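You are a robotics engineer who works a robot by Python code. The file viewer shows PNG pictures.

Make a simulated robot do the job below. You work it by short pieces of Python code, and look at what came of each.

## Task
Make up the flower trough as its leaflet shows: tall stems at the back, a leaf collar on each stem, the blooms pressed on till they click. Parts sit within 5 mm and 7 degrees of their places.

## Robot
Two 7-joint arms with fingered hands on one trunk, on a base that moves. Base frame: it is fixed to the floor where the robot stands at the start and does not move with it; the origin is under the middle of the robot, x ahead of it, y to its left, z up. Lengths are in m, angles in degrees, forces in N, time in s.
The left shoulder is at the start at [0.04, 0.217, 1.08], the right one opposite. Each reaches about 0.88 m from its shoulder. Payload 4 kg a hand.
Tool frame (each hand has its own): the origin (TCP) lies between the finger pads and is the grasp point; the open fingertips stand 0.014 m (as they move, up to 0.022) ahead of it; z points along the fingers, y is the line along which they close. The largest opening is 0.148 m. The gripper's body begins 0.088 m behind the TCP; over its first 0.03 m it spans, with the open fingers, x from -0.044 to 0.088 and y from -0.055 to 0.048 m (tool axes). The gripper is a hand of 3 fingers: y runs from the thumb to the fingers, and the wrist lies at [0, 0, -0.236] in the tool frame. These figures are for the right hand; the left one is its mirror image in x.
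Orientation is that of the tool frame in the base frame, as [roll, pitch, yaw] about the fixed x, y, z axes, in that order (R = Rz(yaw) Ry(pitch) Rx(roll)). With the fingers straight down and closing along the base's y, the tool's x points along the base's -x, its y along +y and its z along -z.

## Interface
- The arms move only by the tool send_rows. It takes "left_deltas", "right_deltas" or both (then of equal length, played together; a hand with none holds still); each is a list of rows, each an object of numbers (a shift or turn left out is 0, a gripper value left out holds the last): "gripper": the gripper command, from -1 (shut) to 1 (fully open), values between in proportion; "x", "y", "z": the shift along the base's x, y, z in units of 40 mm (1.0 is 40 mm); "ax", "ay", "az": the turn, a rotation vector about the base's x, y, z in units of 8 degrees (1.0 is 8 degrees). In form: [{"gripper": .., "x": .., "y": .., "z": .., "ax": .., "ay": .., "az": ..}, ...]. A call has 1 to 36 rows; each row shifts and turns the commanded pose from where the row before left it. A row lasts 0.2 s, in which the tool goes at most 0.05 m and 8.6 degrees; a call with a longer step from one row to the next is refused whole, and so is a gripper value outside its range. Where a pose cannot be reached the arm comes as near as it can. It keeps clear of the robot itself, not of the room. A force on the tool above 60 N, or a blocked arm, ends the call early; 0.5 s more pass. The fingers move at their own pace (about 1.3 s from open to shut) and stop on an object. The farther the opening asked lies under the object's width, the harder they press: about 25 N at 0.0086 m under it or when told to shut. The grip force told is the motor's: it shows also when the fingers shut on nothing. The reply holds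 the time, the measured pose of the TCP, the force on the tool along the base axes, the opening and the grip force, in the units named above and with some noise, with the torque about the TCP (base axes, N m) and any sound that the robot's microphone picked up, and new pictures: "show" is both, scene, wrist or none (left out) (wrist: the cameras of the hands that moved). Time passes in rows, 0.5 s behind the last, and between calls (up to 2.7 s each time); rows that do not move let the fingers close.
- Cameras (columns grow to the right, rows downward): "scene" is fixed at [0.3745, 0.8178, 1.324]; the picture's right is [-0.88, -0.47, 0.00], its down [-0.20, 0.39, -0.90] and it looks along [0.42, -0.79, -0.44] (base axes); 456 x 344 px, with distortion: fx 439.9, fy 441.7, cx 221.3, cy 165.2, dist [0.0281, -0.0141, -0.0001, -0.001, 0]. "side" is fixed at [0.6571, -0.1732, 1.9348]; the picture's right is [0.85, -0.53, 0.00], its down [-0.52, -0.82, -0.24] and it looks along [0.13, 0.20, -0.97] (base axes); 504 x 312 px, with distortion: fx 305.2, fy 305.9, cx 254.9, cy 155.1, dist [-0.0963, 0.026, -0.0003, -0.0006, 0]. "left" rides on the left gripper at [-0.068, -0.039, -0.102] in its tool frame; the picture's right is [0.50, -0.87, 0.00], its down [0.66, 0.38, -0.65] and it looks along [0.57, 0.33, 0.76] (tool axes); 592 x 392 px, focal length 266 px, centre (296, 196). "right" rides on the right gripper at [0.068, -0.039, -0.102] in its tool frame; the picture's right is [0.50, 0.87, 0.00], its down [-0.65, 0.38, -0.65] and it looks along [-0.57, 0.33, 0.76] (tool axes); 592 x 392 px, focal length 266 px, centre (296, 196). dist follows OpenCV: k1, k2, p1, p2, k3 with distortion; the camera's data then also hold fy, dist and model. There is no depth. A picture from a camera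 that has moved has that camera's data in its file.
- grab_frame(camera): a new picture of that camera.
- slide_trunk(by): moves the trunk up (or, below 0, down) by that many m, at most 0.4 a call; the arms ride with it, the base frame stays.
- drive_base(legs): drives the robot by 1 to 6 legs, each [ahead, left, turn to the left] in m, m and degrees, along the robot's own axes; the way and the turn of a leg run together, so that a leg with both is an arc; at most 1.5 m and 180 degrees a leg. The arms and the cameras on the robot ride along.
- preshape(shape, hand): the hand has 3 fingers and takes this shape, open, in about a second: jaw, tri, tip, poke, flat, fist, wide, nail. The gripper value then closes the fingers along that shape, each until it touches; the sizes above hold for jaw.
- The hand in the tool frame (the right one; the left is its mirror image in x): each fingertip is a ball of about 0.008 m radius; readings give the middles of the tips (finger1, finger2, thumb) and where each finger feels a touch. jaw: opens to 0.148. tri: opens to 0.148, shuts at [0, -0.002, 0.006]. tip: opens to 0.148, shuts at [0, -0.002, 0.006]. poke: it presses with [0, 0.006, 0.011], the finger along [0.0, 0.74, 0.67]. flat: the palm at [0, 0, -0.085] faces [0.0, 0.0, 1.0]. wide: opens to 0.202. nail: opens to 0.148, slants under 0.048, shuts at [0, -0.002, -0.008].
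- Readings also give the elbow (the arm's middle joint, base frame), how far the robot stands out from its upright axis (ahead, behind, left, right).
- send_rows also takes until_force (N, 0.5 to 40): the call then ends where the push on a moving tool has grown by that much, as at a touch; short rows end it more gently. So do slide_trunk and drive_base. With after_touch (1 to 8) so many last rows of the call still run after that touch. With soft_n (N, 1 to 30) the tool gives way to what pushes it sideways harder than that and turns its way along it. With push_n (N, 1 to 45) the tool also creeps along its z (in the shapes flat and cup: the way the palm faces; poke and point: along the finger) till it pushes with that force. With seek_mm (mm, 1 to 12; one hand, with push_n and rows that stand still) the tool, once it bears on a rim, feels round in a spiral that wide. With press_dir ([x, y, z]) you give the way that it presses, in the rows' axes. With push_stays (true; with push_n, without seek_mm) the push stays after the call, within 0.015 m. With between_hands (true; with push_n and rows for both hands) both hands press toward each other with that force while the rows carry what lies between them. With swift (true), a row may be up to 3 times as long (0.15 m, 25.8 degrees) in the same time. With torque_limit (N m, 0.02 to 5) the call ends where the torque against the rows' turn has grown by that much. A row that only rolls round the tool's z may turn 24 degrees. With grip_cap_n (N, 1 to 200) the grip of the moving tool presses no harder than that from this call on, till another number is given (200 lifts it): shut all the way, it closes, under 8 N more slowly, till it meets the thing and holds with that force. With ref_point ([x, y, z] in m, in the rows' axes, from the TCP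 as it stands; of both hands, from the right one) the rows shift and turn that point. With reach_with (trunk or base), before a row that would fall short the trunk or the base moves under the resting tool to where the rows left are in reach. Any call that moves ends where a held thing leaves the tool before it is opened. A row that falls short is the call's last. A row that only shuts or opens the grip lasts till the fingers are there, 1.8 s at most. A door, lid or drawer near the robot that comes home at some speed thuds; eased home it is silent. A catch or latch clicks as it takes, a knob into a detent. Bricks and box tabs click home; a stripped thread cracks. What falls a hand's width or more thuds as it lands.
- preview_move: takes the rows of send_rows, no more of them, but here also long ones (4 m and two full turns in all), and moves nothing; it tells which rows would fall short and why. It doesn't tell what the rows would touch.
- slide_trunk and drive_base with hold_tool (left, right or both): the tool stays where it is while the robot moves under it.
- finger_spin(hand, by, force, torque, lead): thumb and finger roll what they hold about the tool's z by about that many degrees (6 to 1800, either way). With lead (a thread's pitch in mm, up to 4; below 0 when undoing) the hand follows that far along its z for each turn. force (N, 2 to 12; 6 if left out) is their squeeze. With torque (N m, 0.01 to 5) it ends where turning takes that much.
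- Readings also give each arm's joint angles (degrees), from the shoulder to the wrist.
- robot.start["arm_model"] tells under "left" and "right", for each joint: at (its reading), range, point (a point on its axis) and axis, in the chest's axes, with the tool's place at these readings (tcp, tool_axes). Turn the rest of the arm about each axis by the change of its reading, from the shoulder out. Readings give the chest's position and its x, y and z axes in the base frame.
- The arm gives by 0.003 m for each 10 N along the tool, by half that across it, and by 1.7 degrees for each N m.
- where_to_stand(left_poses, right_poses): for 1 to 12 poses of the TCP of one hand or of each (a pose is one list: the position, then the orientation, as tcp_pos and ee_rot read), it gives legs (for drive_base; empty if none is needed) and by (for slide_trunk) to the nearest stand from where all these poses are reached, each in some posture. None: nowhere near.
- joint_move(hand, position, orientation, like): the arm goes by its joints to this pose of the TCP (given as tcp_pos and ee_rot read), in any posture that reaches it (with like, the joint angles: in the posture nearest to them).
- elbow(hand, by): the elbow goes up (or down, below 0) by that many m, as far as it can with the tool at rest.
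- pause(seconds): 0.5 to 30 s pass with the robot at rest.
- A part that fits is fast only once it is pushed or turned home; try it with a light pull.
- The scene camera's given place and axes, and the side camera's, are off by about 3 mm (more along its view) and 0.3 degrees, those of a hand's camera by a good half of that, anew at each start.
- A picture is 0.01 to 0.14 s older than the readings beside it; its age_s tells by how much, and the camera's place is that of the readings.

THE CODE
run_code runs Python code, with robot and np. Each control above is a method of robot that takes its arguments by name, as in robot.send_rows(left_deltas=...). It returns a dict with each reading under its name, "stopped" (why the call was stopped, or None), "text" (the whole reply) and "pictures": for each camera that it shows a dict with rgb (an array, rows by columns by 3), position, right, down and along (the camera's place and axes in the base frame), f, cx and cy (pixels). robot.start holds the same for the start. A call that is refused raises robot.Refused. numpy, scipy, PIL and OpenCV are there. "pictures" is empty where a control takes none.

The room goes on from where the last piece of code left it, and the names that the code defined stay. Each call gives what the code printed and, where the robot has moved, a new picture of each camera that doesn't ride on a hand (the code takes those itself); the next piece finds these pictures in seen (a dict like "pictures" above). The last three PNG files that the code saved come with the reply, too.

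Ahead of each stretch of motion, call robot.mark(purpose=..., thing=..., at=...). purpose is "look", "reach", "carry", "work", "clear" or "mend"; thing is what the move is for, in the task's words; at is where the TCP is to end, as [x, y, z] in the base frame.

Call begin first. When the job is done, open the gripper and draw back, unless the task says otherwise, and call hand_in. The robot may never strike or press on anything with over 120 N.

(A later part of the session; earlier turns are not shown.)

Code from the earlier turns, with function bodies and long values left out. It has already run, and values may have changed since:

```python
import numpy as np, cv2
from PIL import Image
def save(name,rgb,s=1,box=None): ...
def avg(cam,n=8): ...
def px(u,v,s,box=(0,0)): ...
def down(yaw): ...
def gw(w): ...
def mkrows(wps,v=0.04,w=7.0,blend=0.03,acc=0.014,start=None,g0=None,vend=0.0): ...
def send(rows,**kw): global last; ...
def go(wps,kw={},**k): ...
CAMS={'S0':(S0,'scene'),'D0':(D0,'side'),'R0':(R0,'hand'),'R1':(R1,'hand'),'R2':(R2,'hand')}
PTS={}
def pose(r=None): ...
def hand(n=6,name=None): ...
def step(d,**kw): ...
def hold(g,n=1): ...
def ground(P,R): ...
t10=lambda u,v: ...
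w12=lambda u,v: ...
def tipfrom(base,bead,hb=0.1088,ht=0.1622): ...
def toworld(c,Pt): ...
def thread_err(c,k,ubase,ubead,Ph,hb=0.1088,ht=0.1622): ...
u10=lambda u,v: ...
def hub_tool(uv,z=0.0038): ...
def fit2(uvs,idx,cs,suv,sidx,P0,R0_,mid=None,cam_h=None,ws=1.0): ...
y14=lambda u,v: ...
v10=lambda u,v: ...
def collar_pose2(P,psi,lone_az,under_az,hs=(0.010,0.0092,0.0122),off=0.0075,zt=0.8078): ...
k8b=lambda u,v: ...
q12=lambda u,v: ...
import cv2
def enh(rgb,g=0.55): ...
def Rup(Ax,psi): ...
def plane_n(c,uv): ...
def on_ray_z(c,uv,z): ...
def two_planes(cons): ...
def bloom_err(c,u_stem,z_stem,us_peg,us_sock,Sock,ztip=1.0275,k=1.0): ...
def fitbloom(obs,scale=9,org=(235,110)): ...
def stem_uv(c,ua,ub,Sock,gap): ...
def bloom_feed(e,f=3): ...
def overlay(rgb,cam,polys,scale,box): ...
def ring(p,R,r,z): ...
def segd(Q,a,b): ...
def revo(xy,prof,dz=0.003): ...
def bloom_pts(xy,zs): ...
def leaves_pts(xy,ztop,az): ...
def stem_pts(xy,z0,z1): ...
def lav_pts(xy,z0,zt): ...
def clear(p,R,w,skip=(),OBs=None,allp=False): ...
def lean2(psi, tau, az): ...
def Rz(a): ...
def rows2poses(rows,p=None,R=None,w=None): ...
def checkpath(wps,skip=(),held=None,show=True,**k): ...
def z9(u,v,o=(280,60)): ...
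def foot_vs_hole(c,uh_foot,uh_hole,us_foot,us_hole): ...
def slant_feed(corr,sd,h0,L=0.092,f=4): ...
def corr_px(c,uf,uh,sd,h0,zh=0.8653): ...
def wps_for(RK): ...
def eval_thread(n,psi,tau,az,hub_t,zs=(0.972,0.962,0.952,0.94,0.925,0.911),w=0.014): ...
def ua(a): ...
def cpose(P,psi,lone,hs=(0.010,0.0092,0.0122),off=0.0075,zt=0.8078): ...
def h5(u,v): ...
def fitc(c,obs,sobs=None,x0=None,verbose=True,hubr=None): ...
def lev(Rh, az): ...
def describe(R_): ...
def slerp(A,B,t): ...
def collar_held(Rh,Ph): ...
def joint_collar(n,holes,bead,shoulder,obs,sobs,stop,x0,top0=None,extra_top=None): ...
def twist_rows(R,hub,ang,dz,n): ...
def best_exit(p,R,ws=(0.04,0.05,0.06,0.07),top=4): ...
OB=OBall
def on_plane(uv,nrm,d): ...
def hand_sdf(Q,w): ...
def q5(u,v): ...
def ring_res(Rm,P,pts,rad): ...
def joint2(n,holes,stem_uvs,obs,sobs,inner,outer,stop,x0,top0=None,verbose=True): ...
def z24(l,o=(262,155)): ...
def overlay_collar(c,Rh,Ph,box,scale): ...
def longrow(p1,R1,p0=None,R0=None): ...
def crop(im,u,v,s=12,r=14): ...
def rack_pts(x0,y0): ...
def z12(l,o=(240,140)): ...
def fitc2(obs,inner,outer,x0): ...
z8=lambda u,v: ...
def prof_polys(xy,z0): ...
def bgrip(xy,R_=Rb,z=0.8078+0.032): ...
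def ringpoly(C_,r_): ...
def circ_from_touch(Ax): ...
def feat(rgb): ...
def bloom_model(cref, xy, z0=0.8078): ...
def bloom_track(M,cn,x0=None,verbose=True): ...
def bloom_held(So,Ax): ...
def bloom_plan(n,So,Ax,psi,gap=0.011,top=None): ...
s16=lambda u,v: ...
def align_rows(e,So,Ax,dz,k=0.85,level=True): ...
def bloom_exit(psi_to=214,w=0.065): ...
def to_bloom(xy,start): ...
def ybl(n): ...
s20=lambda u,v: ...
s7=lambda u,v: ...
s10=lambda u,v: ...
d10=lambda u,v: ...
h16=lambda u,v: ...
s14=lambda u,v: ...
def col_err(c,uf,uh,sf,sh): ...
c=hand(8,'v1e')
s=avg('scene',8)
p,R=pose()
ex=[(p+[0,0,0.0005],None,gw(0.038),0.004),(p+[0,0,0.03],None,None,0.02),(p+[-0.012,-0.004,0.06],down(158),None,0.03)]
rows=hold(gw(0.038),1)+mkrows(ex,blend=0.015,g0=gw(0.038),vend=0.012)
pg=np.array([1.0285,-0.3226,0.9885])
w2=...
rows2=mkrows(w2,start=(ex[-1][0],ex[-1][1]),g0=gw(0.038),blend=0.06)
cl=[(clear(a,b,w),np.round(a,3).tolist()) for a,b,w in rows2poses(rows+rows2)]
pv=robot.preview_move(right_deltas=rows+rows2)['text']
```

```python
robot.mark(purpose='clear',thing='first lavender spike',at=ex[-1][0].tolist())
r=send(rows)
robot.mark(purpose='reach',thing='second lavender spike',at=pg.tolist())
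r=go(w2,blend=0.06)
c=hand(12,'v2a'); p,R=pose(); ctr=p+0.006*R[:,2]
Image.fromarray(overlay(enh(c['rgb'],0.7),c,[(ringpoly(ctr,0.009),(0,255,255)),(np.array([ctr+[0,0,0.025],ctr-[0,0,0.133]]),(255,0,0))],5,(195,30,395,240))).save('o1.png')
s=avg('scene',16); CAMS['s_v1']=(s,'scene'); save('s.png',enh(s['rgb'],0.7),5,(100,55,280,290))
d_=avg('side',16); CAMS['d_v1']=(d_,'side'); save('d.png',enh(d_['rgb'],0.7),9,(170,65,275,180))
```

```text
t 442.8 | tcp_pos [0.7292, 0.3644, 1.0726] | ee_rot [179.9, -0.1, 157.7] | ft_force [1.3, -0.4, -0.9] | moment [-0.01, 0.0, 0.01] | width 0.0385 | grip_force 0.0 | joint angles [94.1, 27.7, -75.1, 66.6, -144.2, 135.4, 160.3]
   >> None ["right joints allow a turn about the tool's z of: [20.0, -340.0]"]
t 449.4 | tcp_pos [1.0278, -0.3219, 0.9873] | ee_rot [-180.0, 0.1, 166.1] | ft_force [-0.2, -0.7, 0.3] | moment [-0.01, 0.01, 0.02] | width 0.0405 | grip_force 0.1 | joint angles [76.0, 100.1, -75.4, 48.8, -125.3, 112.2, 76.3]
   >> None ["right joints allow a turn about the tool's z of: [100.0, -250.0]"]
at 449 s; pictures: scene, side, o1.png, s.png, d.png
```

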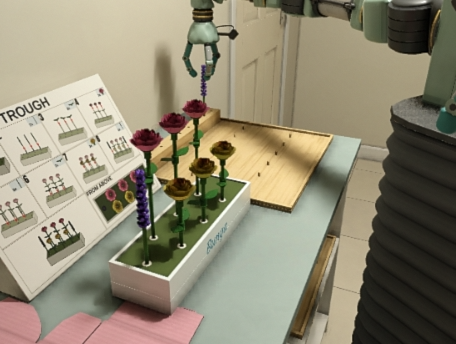

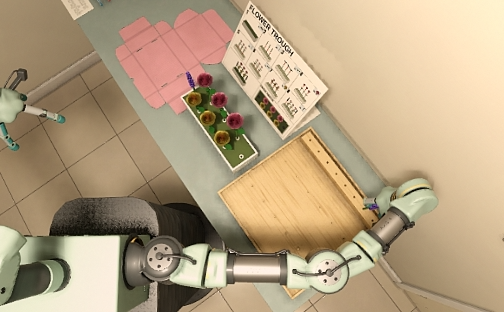

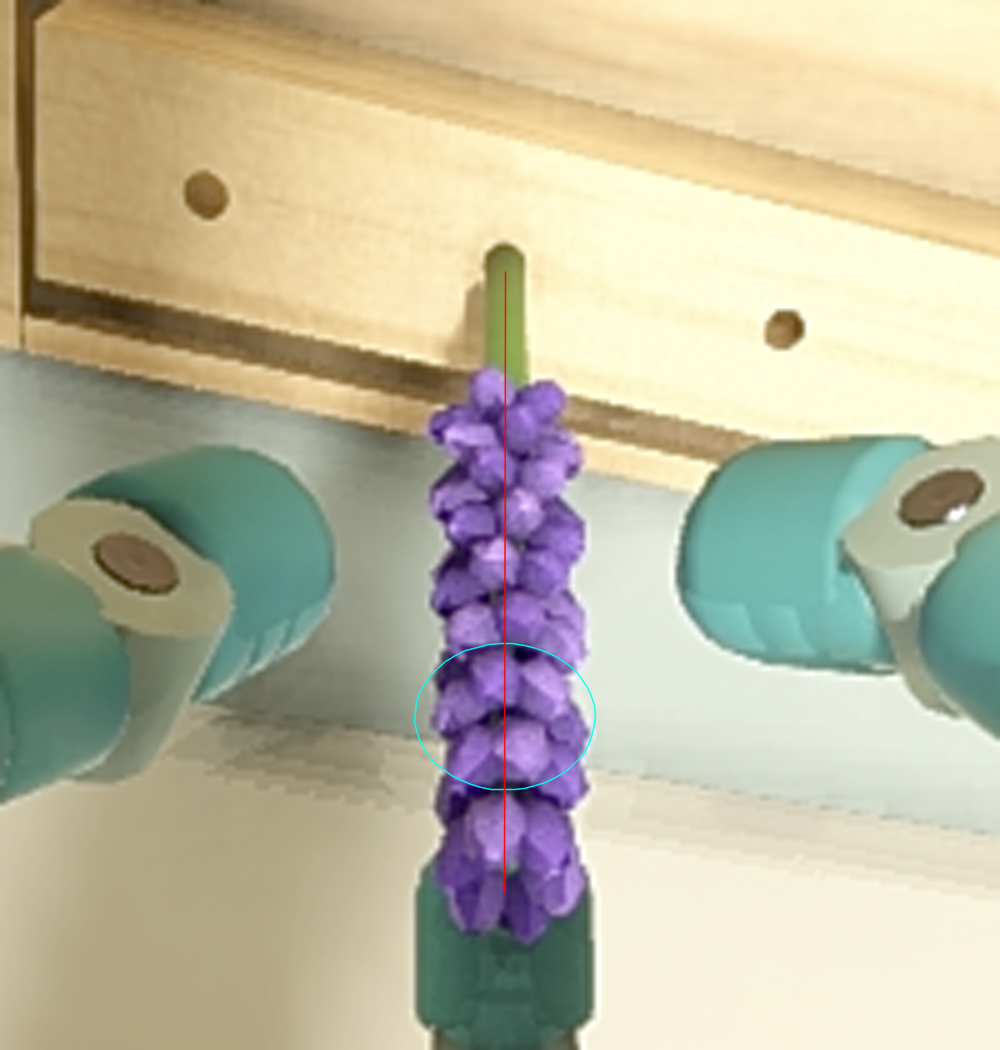

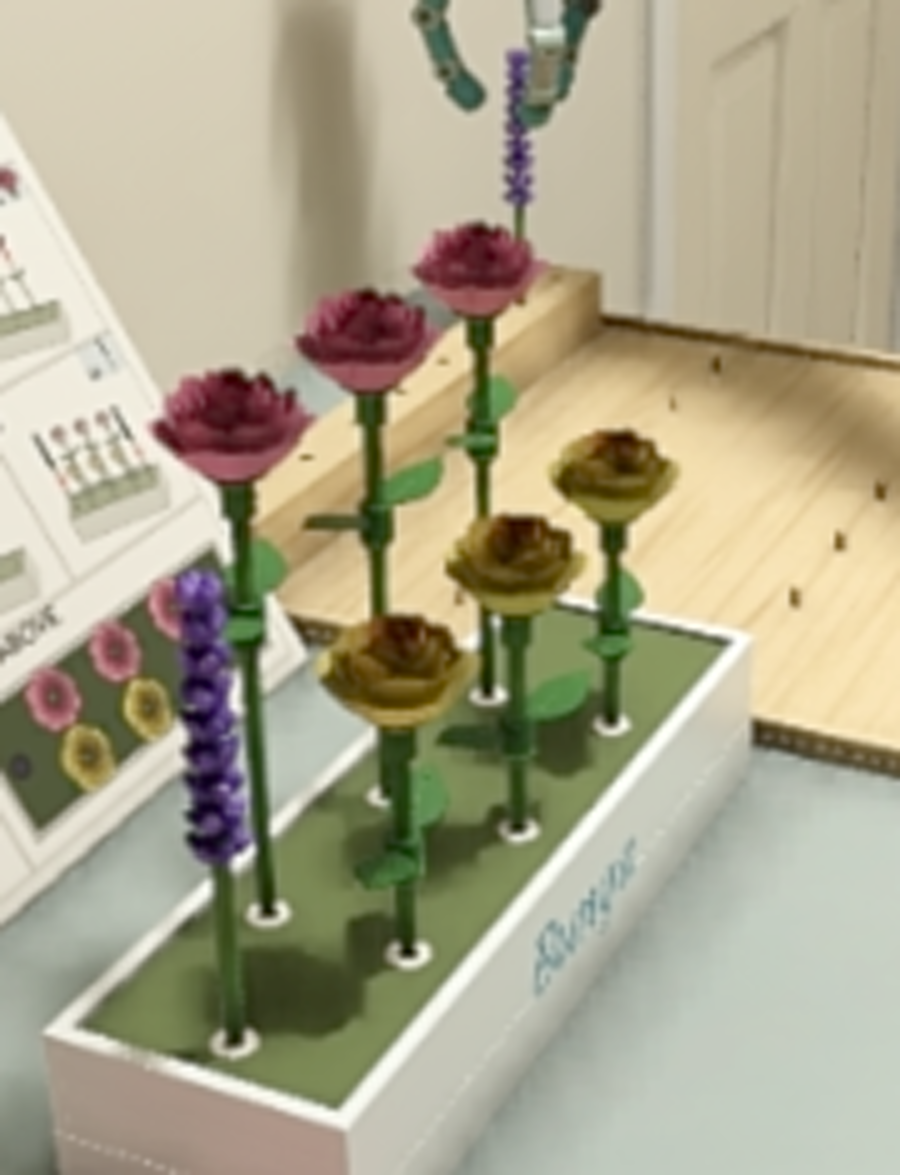

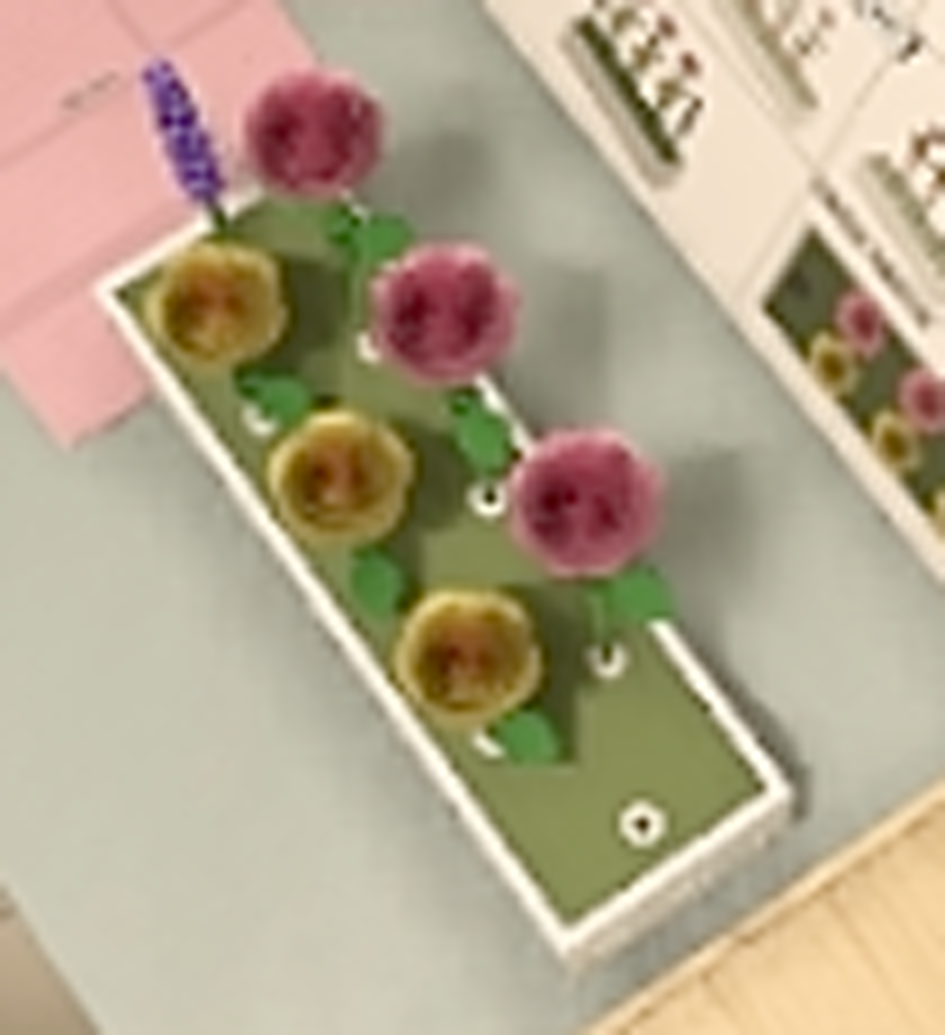

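```python
r=send([dict(gripper=-1),dict(gripper=-1)],grip_cap_n=10)
del OB['V2']
p,R=pose(); held=(lav_pts((0,0),-0.179,0.021))@np.diag([1,-1,-1.])
ph=np.r_[PTS['R'][:2],1.052]
wps=[(p+[0,0,0.052],None,None,0.018),(p+[-0.008,0.008,0.078],None,None),(ph+[0.012,-0.06,0.016],down(166),None),(ph+[0,-0.008,0.006],down(166),None,0.025),(ph,down(166),None,0.008)]
res=checkpath(wps,held=held,blend=0.045)
print(sorted([x for x in res if x[0][2]>1.045],key=lambda x:x[2])[:3])
c=hand(8,'v2b'); save('h5.png',enh(c['rgb'],0.7),5,(195,30,395,240))
```

```text
t 451.2 | tcp_pos [1.0278, -0.3216, 0.987] | ee_rot [-180.0, 0.0, 166.1] | ft_force [-0.6, -0.6, -0.1] | moment [0.02, 0.02, 0.03] | width 0.0133 | grip_force 10.4 | joint angles [75.9, 100.1, -75.4, 48.9, -125.3, 112.2, 76.3]
   >> None ['right_mean force: [-0.04, -0.19, 0.44]', 'right_touch: [[0.007, 0.0038, 0.005], [-0.0076, 0.0038, 0.0062], [-0.0003, -0.0075, 0.0055]]', "right joints allow a turn about the tool's z of: [100.0, -250.0]"]
19 rows; worst: [([0.759, 0.068, 1.052], (22.6, 'pinkB3', 'f2'), 30), ([0.759, 0.063, 1.056], (28.0, 'pinkB3', 'f2'), 34), ([0.76, 0.054, 1.059], (37.7, 'pinkB3', 'f2'), 43)]
held worst [([0.759, 0.068, 1.052], (22.6, 'pinkB3', 'f2'), 30), ([0.759, 0.063, 1.056], (28.0, 'pinkB3', 'f2'), 34)]
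every row is in reach
right fingertips at the last pose, as now bent (base frame): [[0.75, 0.076, 1.048], [0.771, 0.072, 1.048], [0.756, 0.055, 1.048]]
[([0.759, 0.068, 1.052], (22.6, 'pinkB3', 'f2'), 30), ([0.759, 0.063, 1.056], (28.0, 'pinkB3', 'f2'), 34), ([0.76, 0.054, 1.059], (37.7, 'pinkB3', 'f2'), 43)]
at 451 s; pictures: scene, side, h5.png
```

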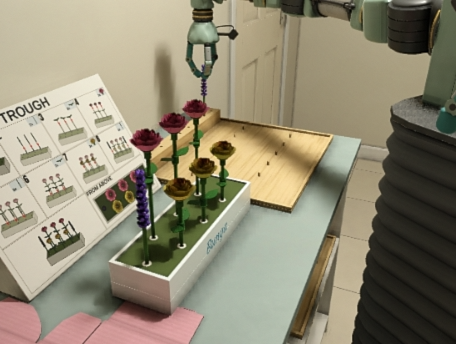

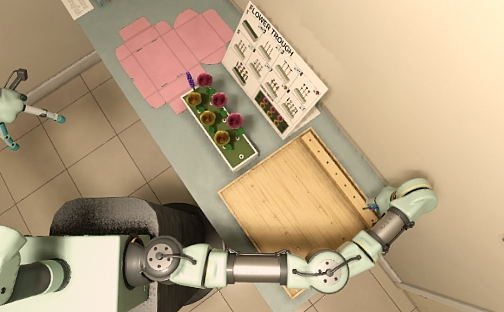

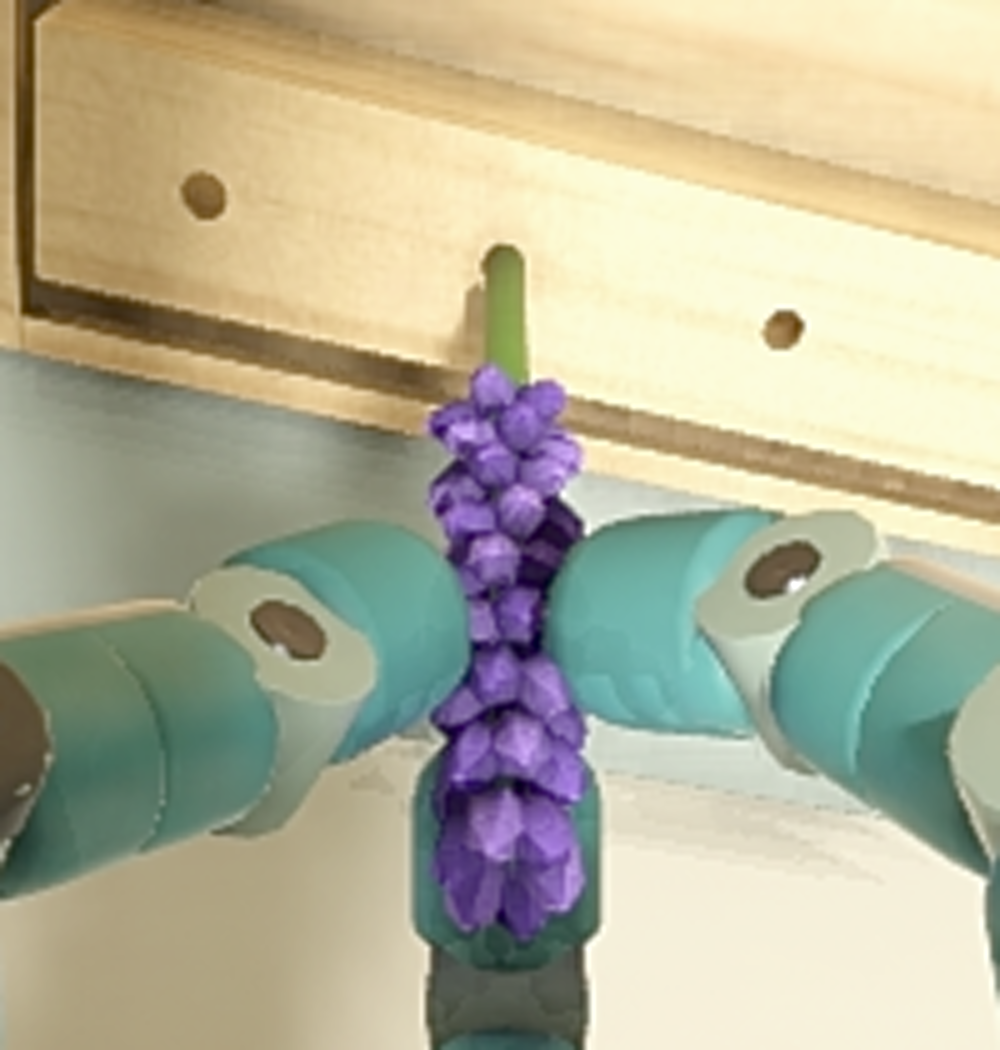

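```python
robot.mark(purpose='carry',thing='second lavender spike to the right end hole',at=ph.tolist())
r=go(wps,blend=0.045)
c=hand(16,'v2c'); save('h.png',enh(c['rgb'],0.7),2); save('z.png',enh(c['rgb'],0.7),24,(277,48,319,90))
s=avg('scene',16); CAMS['v2cs']=(s,'scene'); bx=(200,95,245,205)
Image.fromarray(np.hstack([cv2.resize(enh(k['rgb'],0.65)[bx[1]:bx[3],bx[0]:bx[2]],None,fx=10,fy=10,interpolation=cv2.INTER_CUBIC) for k in (CAMS['s_v1'][0],s)])).save('s.png')
```

```text
t 455.5 | tcp_pos [0.759, 0.0682, 1.0534] | ee_rot [-180.0, 0.1, 166.1] | ft_force [0.5, 0.3, 0.0] | moment [0.0, 0.0, -0.02] | width 0.0133 | grip_force 9.8 | joint angles [81.6, 75.0, -61.8, 121.4, -134.3, 138.5, 158.3]
   >> None ['right_touch: [[0.0065, 0.0036, 0.005], [-0.0073, 0.0035, 0.0044], [-0.0001, -0.0078, 0.005]]', "right joints allow a turn about the tool's z of: [30.0, -340.0]"]
at 456 s; pictures: scene, side, h.png, z.png, s.png
```

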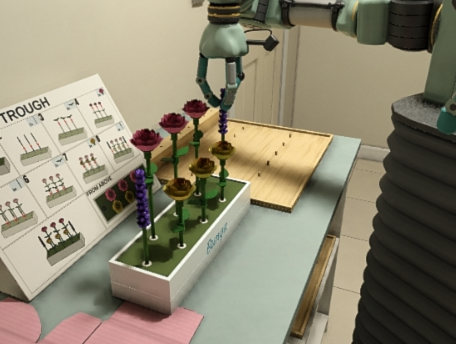

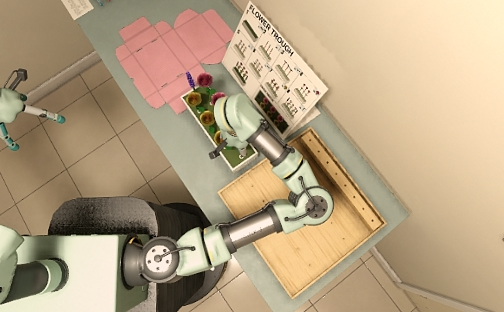

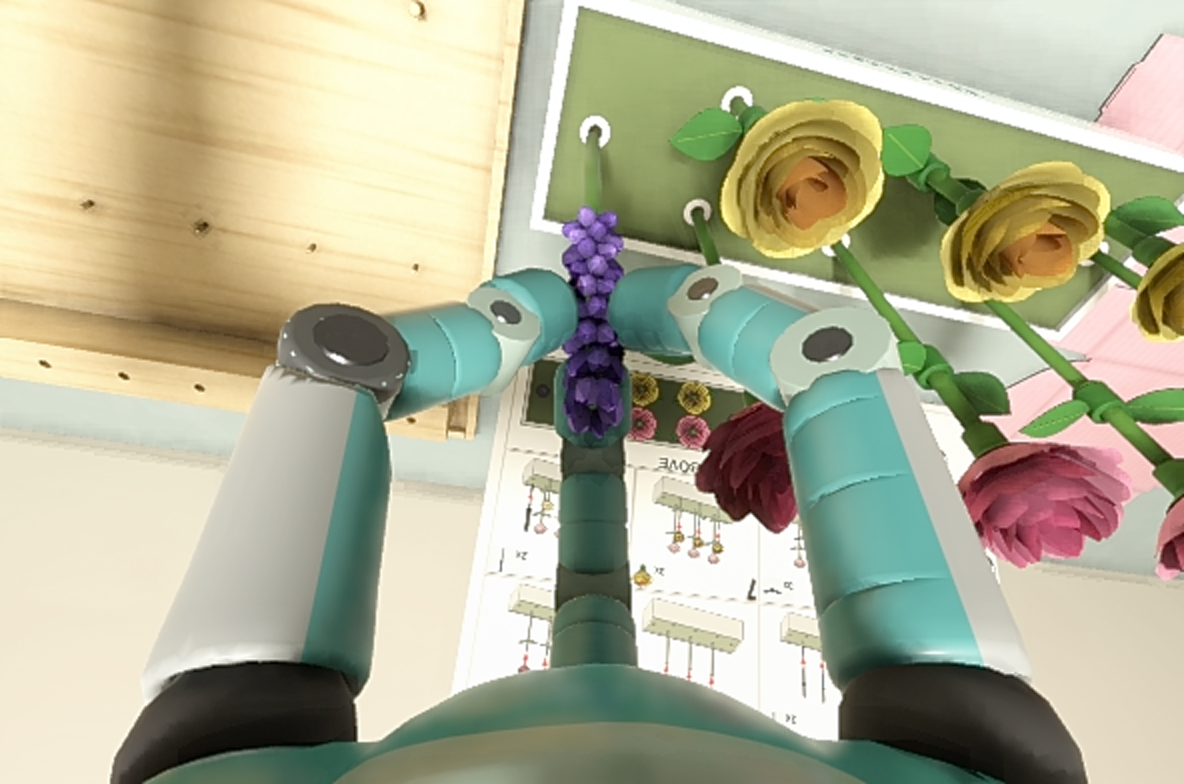

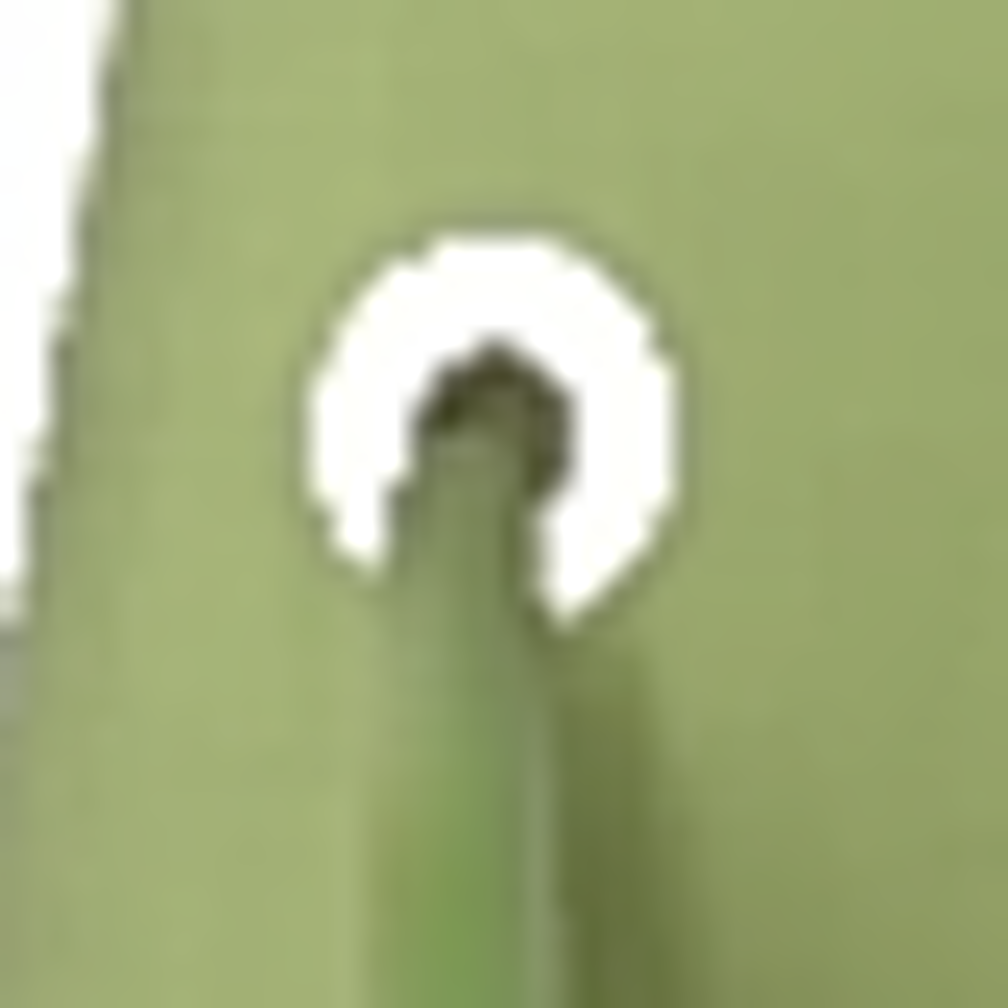

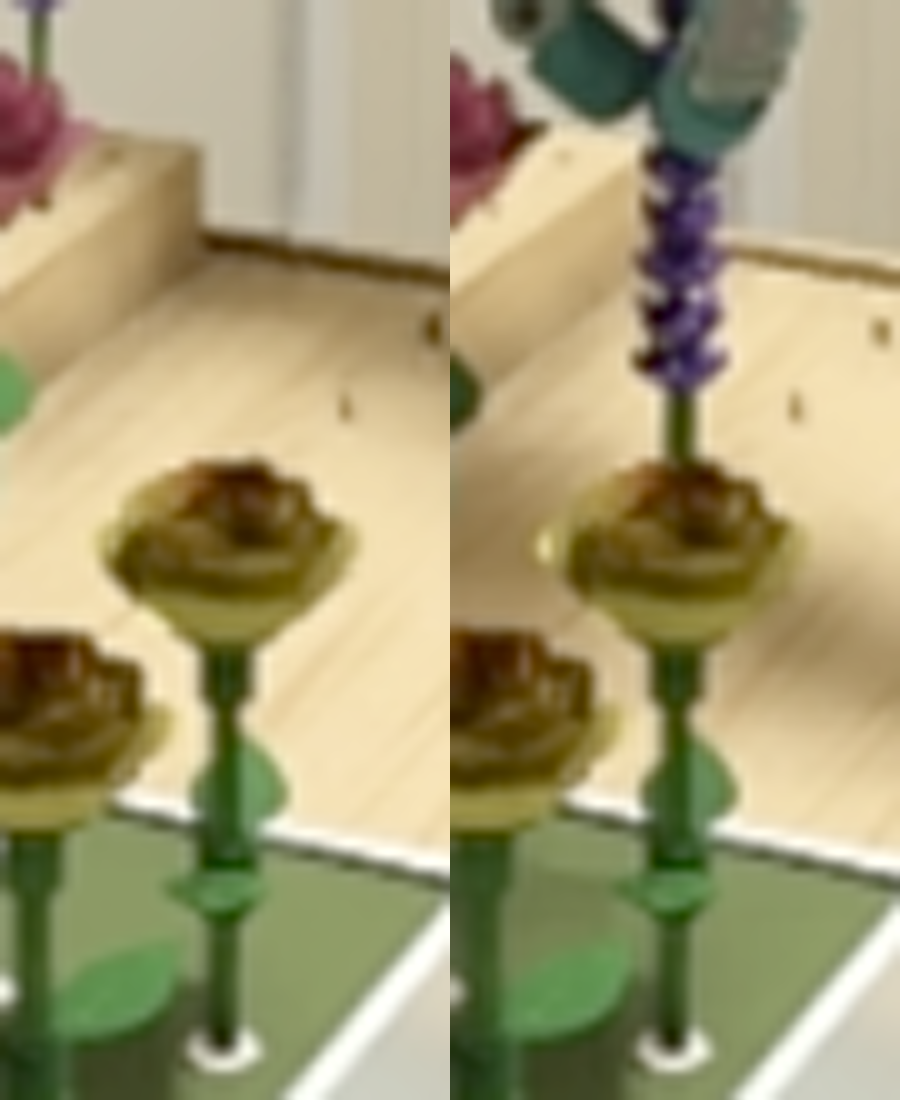

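```python
h24=lambda u,v:px(u,v,24,(277,48))
p,R=pose(); h0=p[2]-0.8653-0.179
e=corr_px(c,h24(466,497),h24(493.5,433),np.array([0,0,-1.]),h0); print(h0,e)
r=send([step([e[0]*0.6,e[1]*0.6,-0.003]),step([e[0]*0.3,e[1]*0.3,-(h0-0.0035-0.003)])],until_force=1.5)
c=hand(16,'v2d'); save('z.png',enh(c['rgb'],0.9),28,(280,52,315,88))
v1=CAMS['v1d'][0]; save('z0.png',enh(v1['rgb'],0.7),28,(280,52,315,88))
```

```text
0.009099999999999941 [-0.0004  0.0011  0.    ]
t 456.4 | tcp_pos [0.7594, 0.0683, 1.0484] | ee_rot [-180.0, 0.1, 166.1] | ft_force [0.5, -0.1, 0.0] | moment [-0.01, 0.03, 0.01] | width 0.0133 | grip_force 9.8 | joint angles [80.3, 75.0, -61.6, 121.6, -134.1, 137.2, 159.2]
   >> None ['right_touch: [[0.0075, 0.004, 0.0047], [-0.0065, 0.0041, 0.0045], [0.0005, -0.008, 0.0047]]', "right joints allow a turn about the tool's z of: [30.0, -340.0]"]
at 456 s; pictures: scene, side, z.png, z0.png
```

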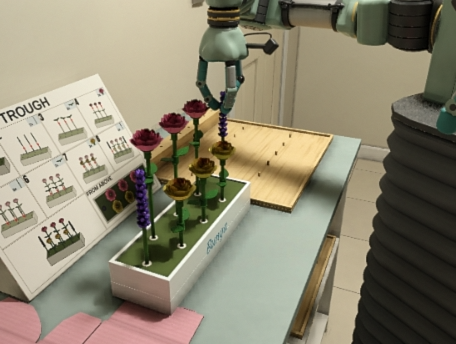

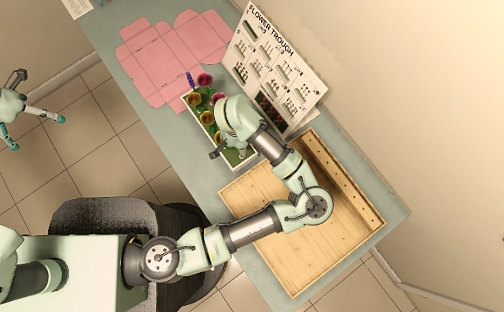

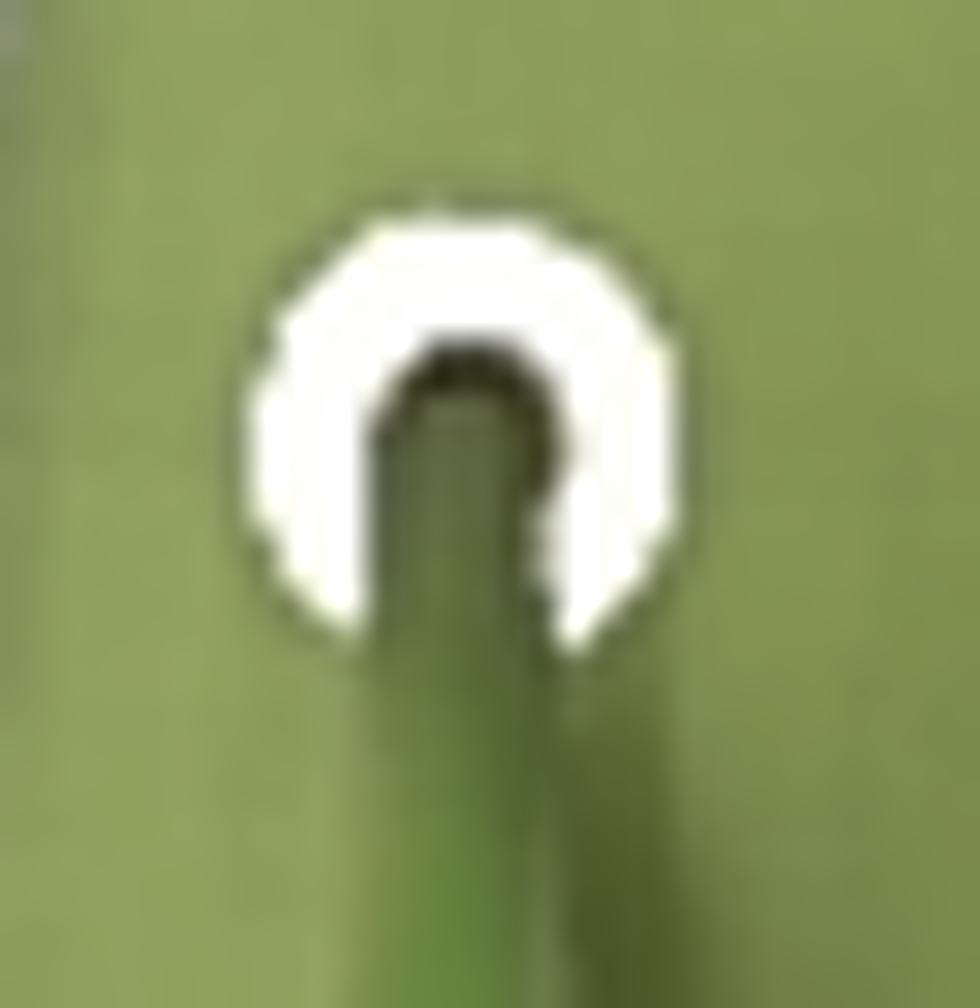

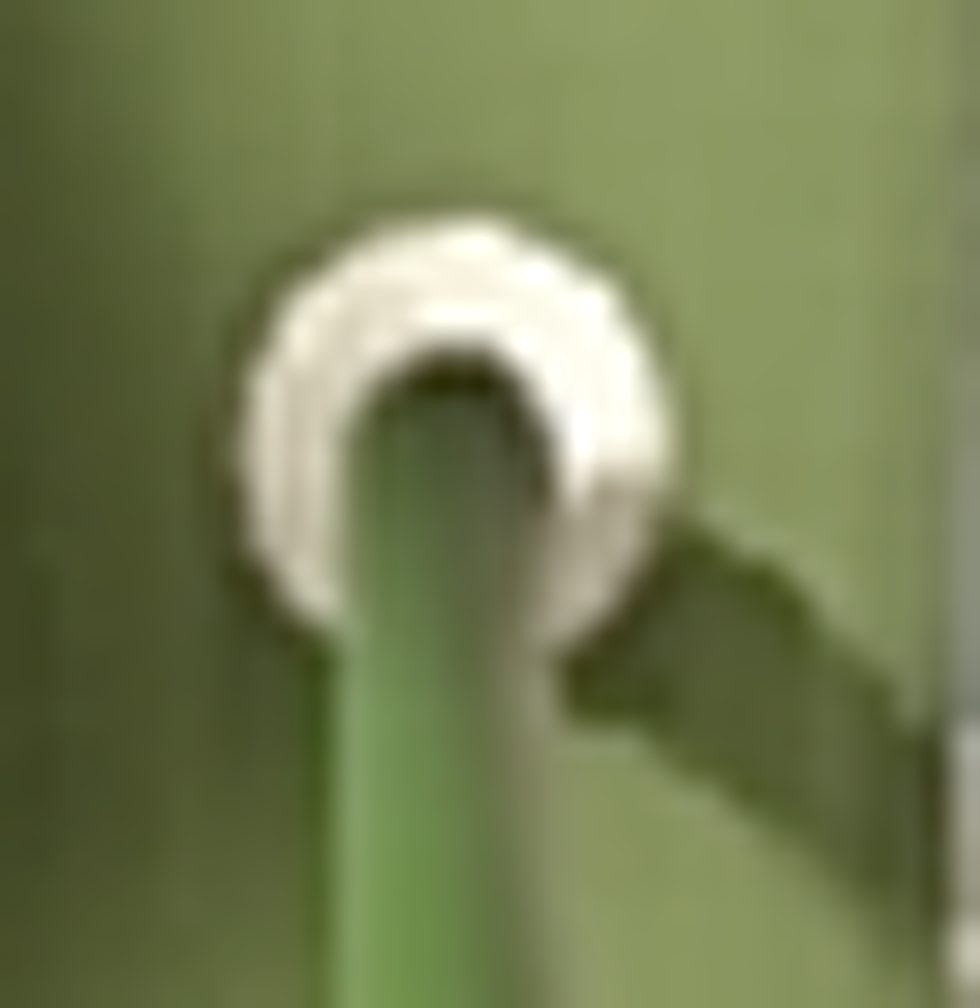

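```python
p,R=pose()
robot.mark(purpose='carry',thing='second lavender spike into the right end hole',at=(p+[0,0,-0.039]).tolist())
r=send([step([-0.0001,0.0003,-0.0015]),step([0,0,-0.002]),step([0,0,-0.003])]+[step([0,0,-0.005])]*5+[step([0,0,-0.003])]*5,until_force=3)
c=hand(8,'v2e'); save('h.png',enh(c['rgb'],0.7),2)
```

```text
t 459.5 | tcp_pos [0.759, 0.0692, 1.008] | ee_rot [-180.0, 0.1, 166.0] | ft_force [0.4, 0.0, 1.6] | moment [0.02, 0.03, 0.02] | width 0.013 | grip_force 10.0 | joint angles [72.6, 75.8, -60.5, 123.1, -133.2, 128.9, 164.1]
   >> stopped in row 13 (right hand): the force on the tool changed by as much as was asked; the commanded pose now lies on the row's line, as far along as the tool got ['right_touch: [[0.0069, 0.0041, 0.0055], [-0.0069, 0.0042, 0.0046], [-0.0002, -0.0078, 0.0047]]', "right joints allow a turn about the tool's z of: [30.0, -340.0]", "stopped in row 13 (right hand): the force on the tool changed by as much as was asked; the commanded pose now lies on the row's line, as far along as the tool got"]
at 460 s; pictures: scene, side, h.png
```

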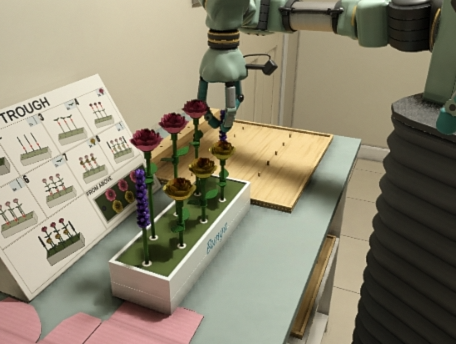

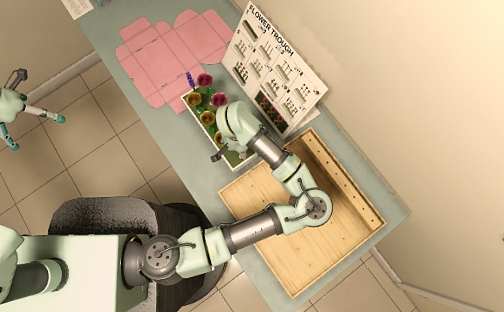

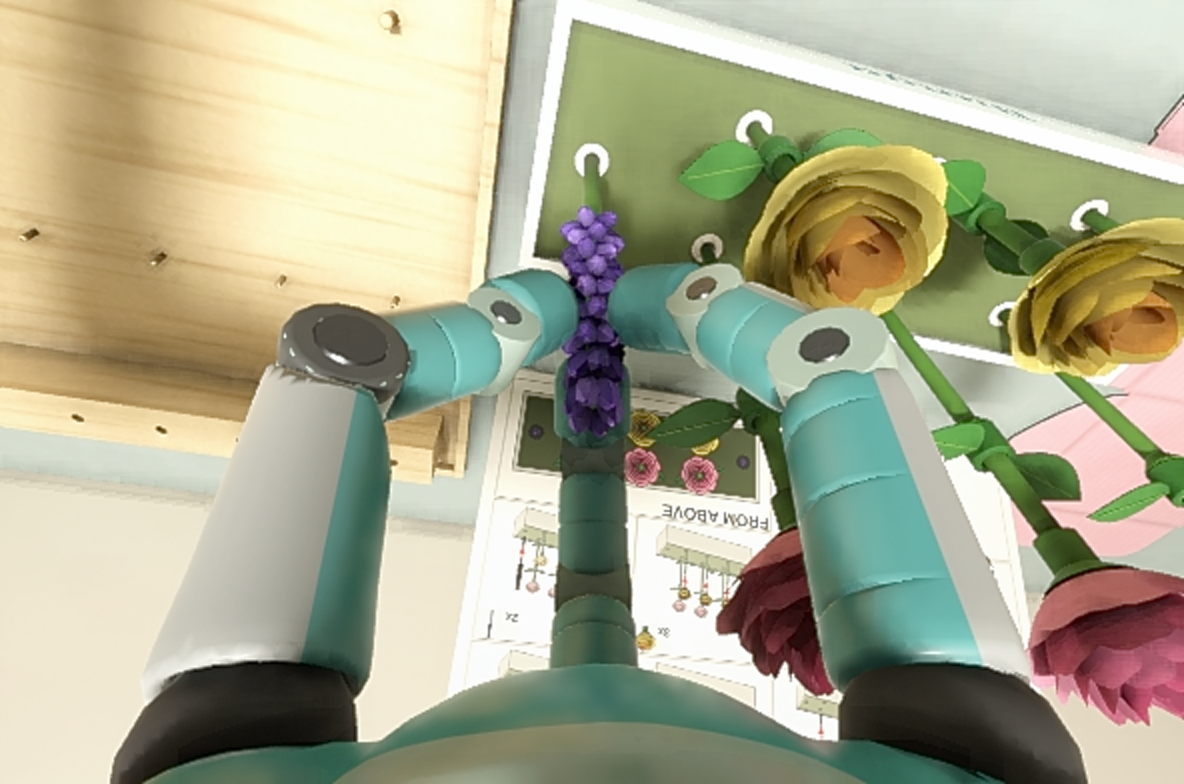

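```python
p,R=pose(); OB['VR']=lav_pts(PTS['R'][:2],0.83,1.03)
pe=np.array([0.775,-0.13,1.12])
ex=[(p+[0,0,0.0005],None,gw(0.038),0.004),(p+[0,-0.001,0.035],None,None,0.02),(p+[0,-0.012,0.068],down(168),None,0.03),(pe,down(215),gw(0.09))]
rows=hold(gw(0.038),1)+mkrows(ex,blend=0.02,g0=gw(0.038))
cl=[(clear(a,b,w),np.round(a,3).tolist()) for a,b,w in rows2poses(rows)]; print(cl[:9])
pv=robot.preview_move(right_deltas=rows)['text']; print(pv[:200])
if 'every row' in pv and min(x[0][0] for x in cl)>4:
    robot.mark(purpose='clear',thing='second lavender spike',at=pe.tolist())
    r=send(rows)
    c=hand(12,'fin'); save('h.png',enh(c['rgb'],0.7),2)
    s=avg('scene',24); CAMS['s_fin']=(s,'scene'); save('s.png',enh(s['rgb'],0.7),6,(105,90,265,285))
    d_=avg('side',24); CAMS['d_fin']=(d_,'side'); save('d.png',enh(d_['rgb'],0.7),9,(170,65,275,180))
```

```text
[((7.2, 'VR', 'th'), [0.759, 0.069, 1.008]), ((8.1, 'VR', 'th'), [0.759, 0.069, 1.017]), ((10.3, 'VR', 'th'), [0.759, 0.068, 1.036]), ((17.9, 'VR', 'f1'), [0.759, 0.063, 1.057]), ((34.2, 'VR', 'f1'), [0.76, 0.05, 1.077]), ((46.6, 'VR', 'f1'), [0.762, 0.023, 1.084]), ((67.8, 'VR', 'f1'), [0.764, -0.004, 1.09]), ((87.8, 'VR', 'f2'), [0.767, -0.031, 1.097]), ((107.6, 'VR', 'f2'), [0.769, -0.059, 1.103])]
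every row is in reach
right fingertips at the last pose, as now bent (base frame): [[0.762, -0.131, 1.115], [0.78, -0.119, 1.115], [0.782, -0.14, 1.115]]
t 463.6 | tcp_pos [0.7744, -0.1304, 1.12] | ee_rot [179.8, -0.1, -145.1] | ft_force [0.3, 0.4, -0.1] | moment [0.0, 0.01, 0.01] | width 0.0882 | grip_force 0.1 | joint angles [76.3, 108.8, -47.3, 124.5, -125.6, 144.3, 79.3]
   >> None ["right joints allow a turn about the tool's z of: [100.0, -260.0]"]
at 464 s; pictures: scene, side, h.png, s.png, d.png
```

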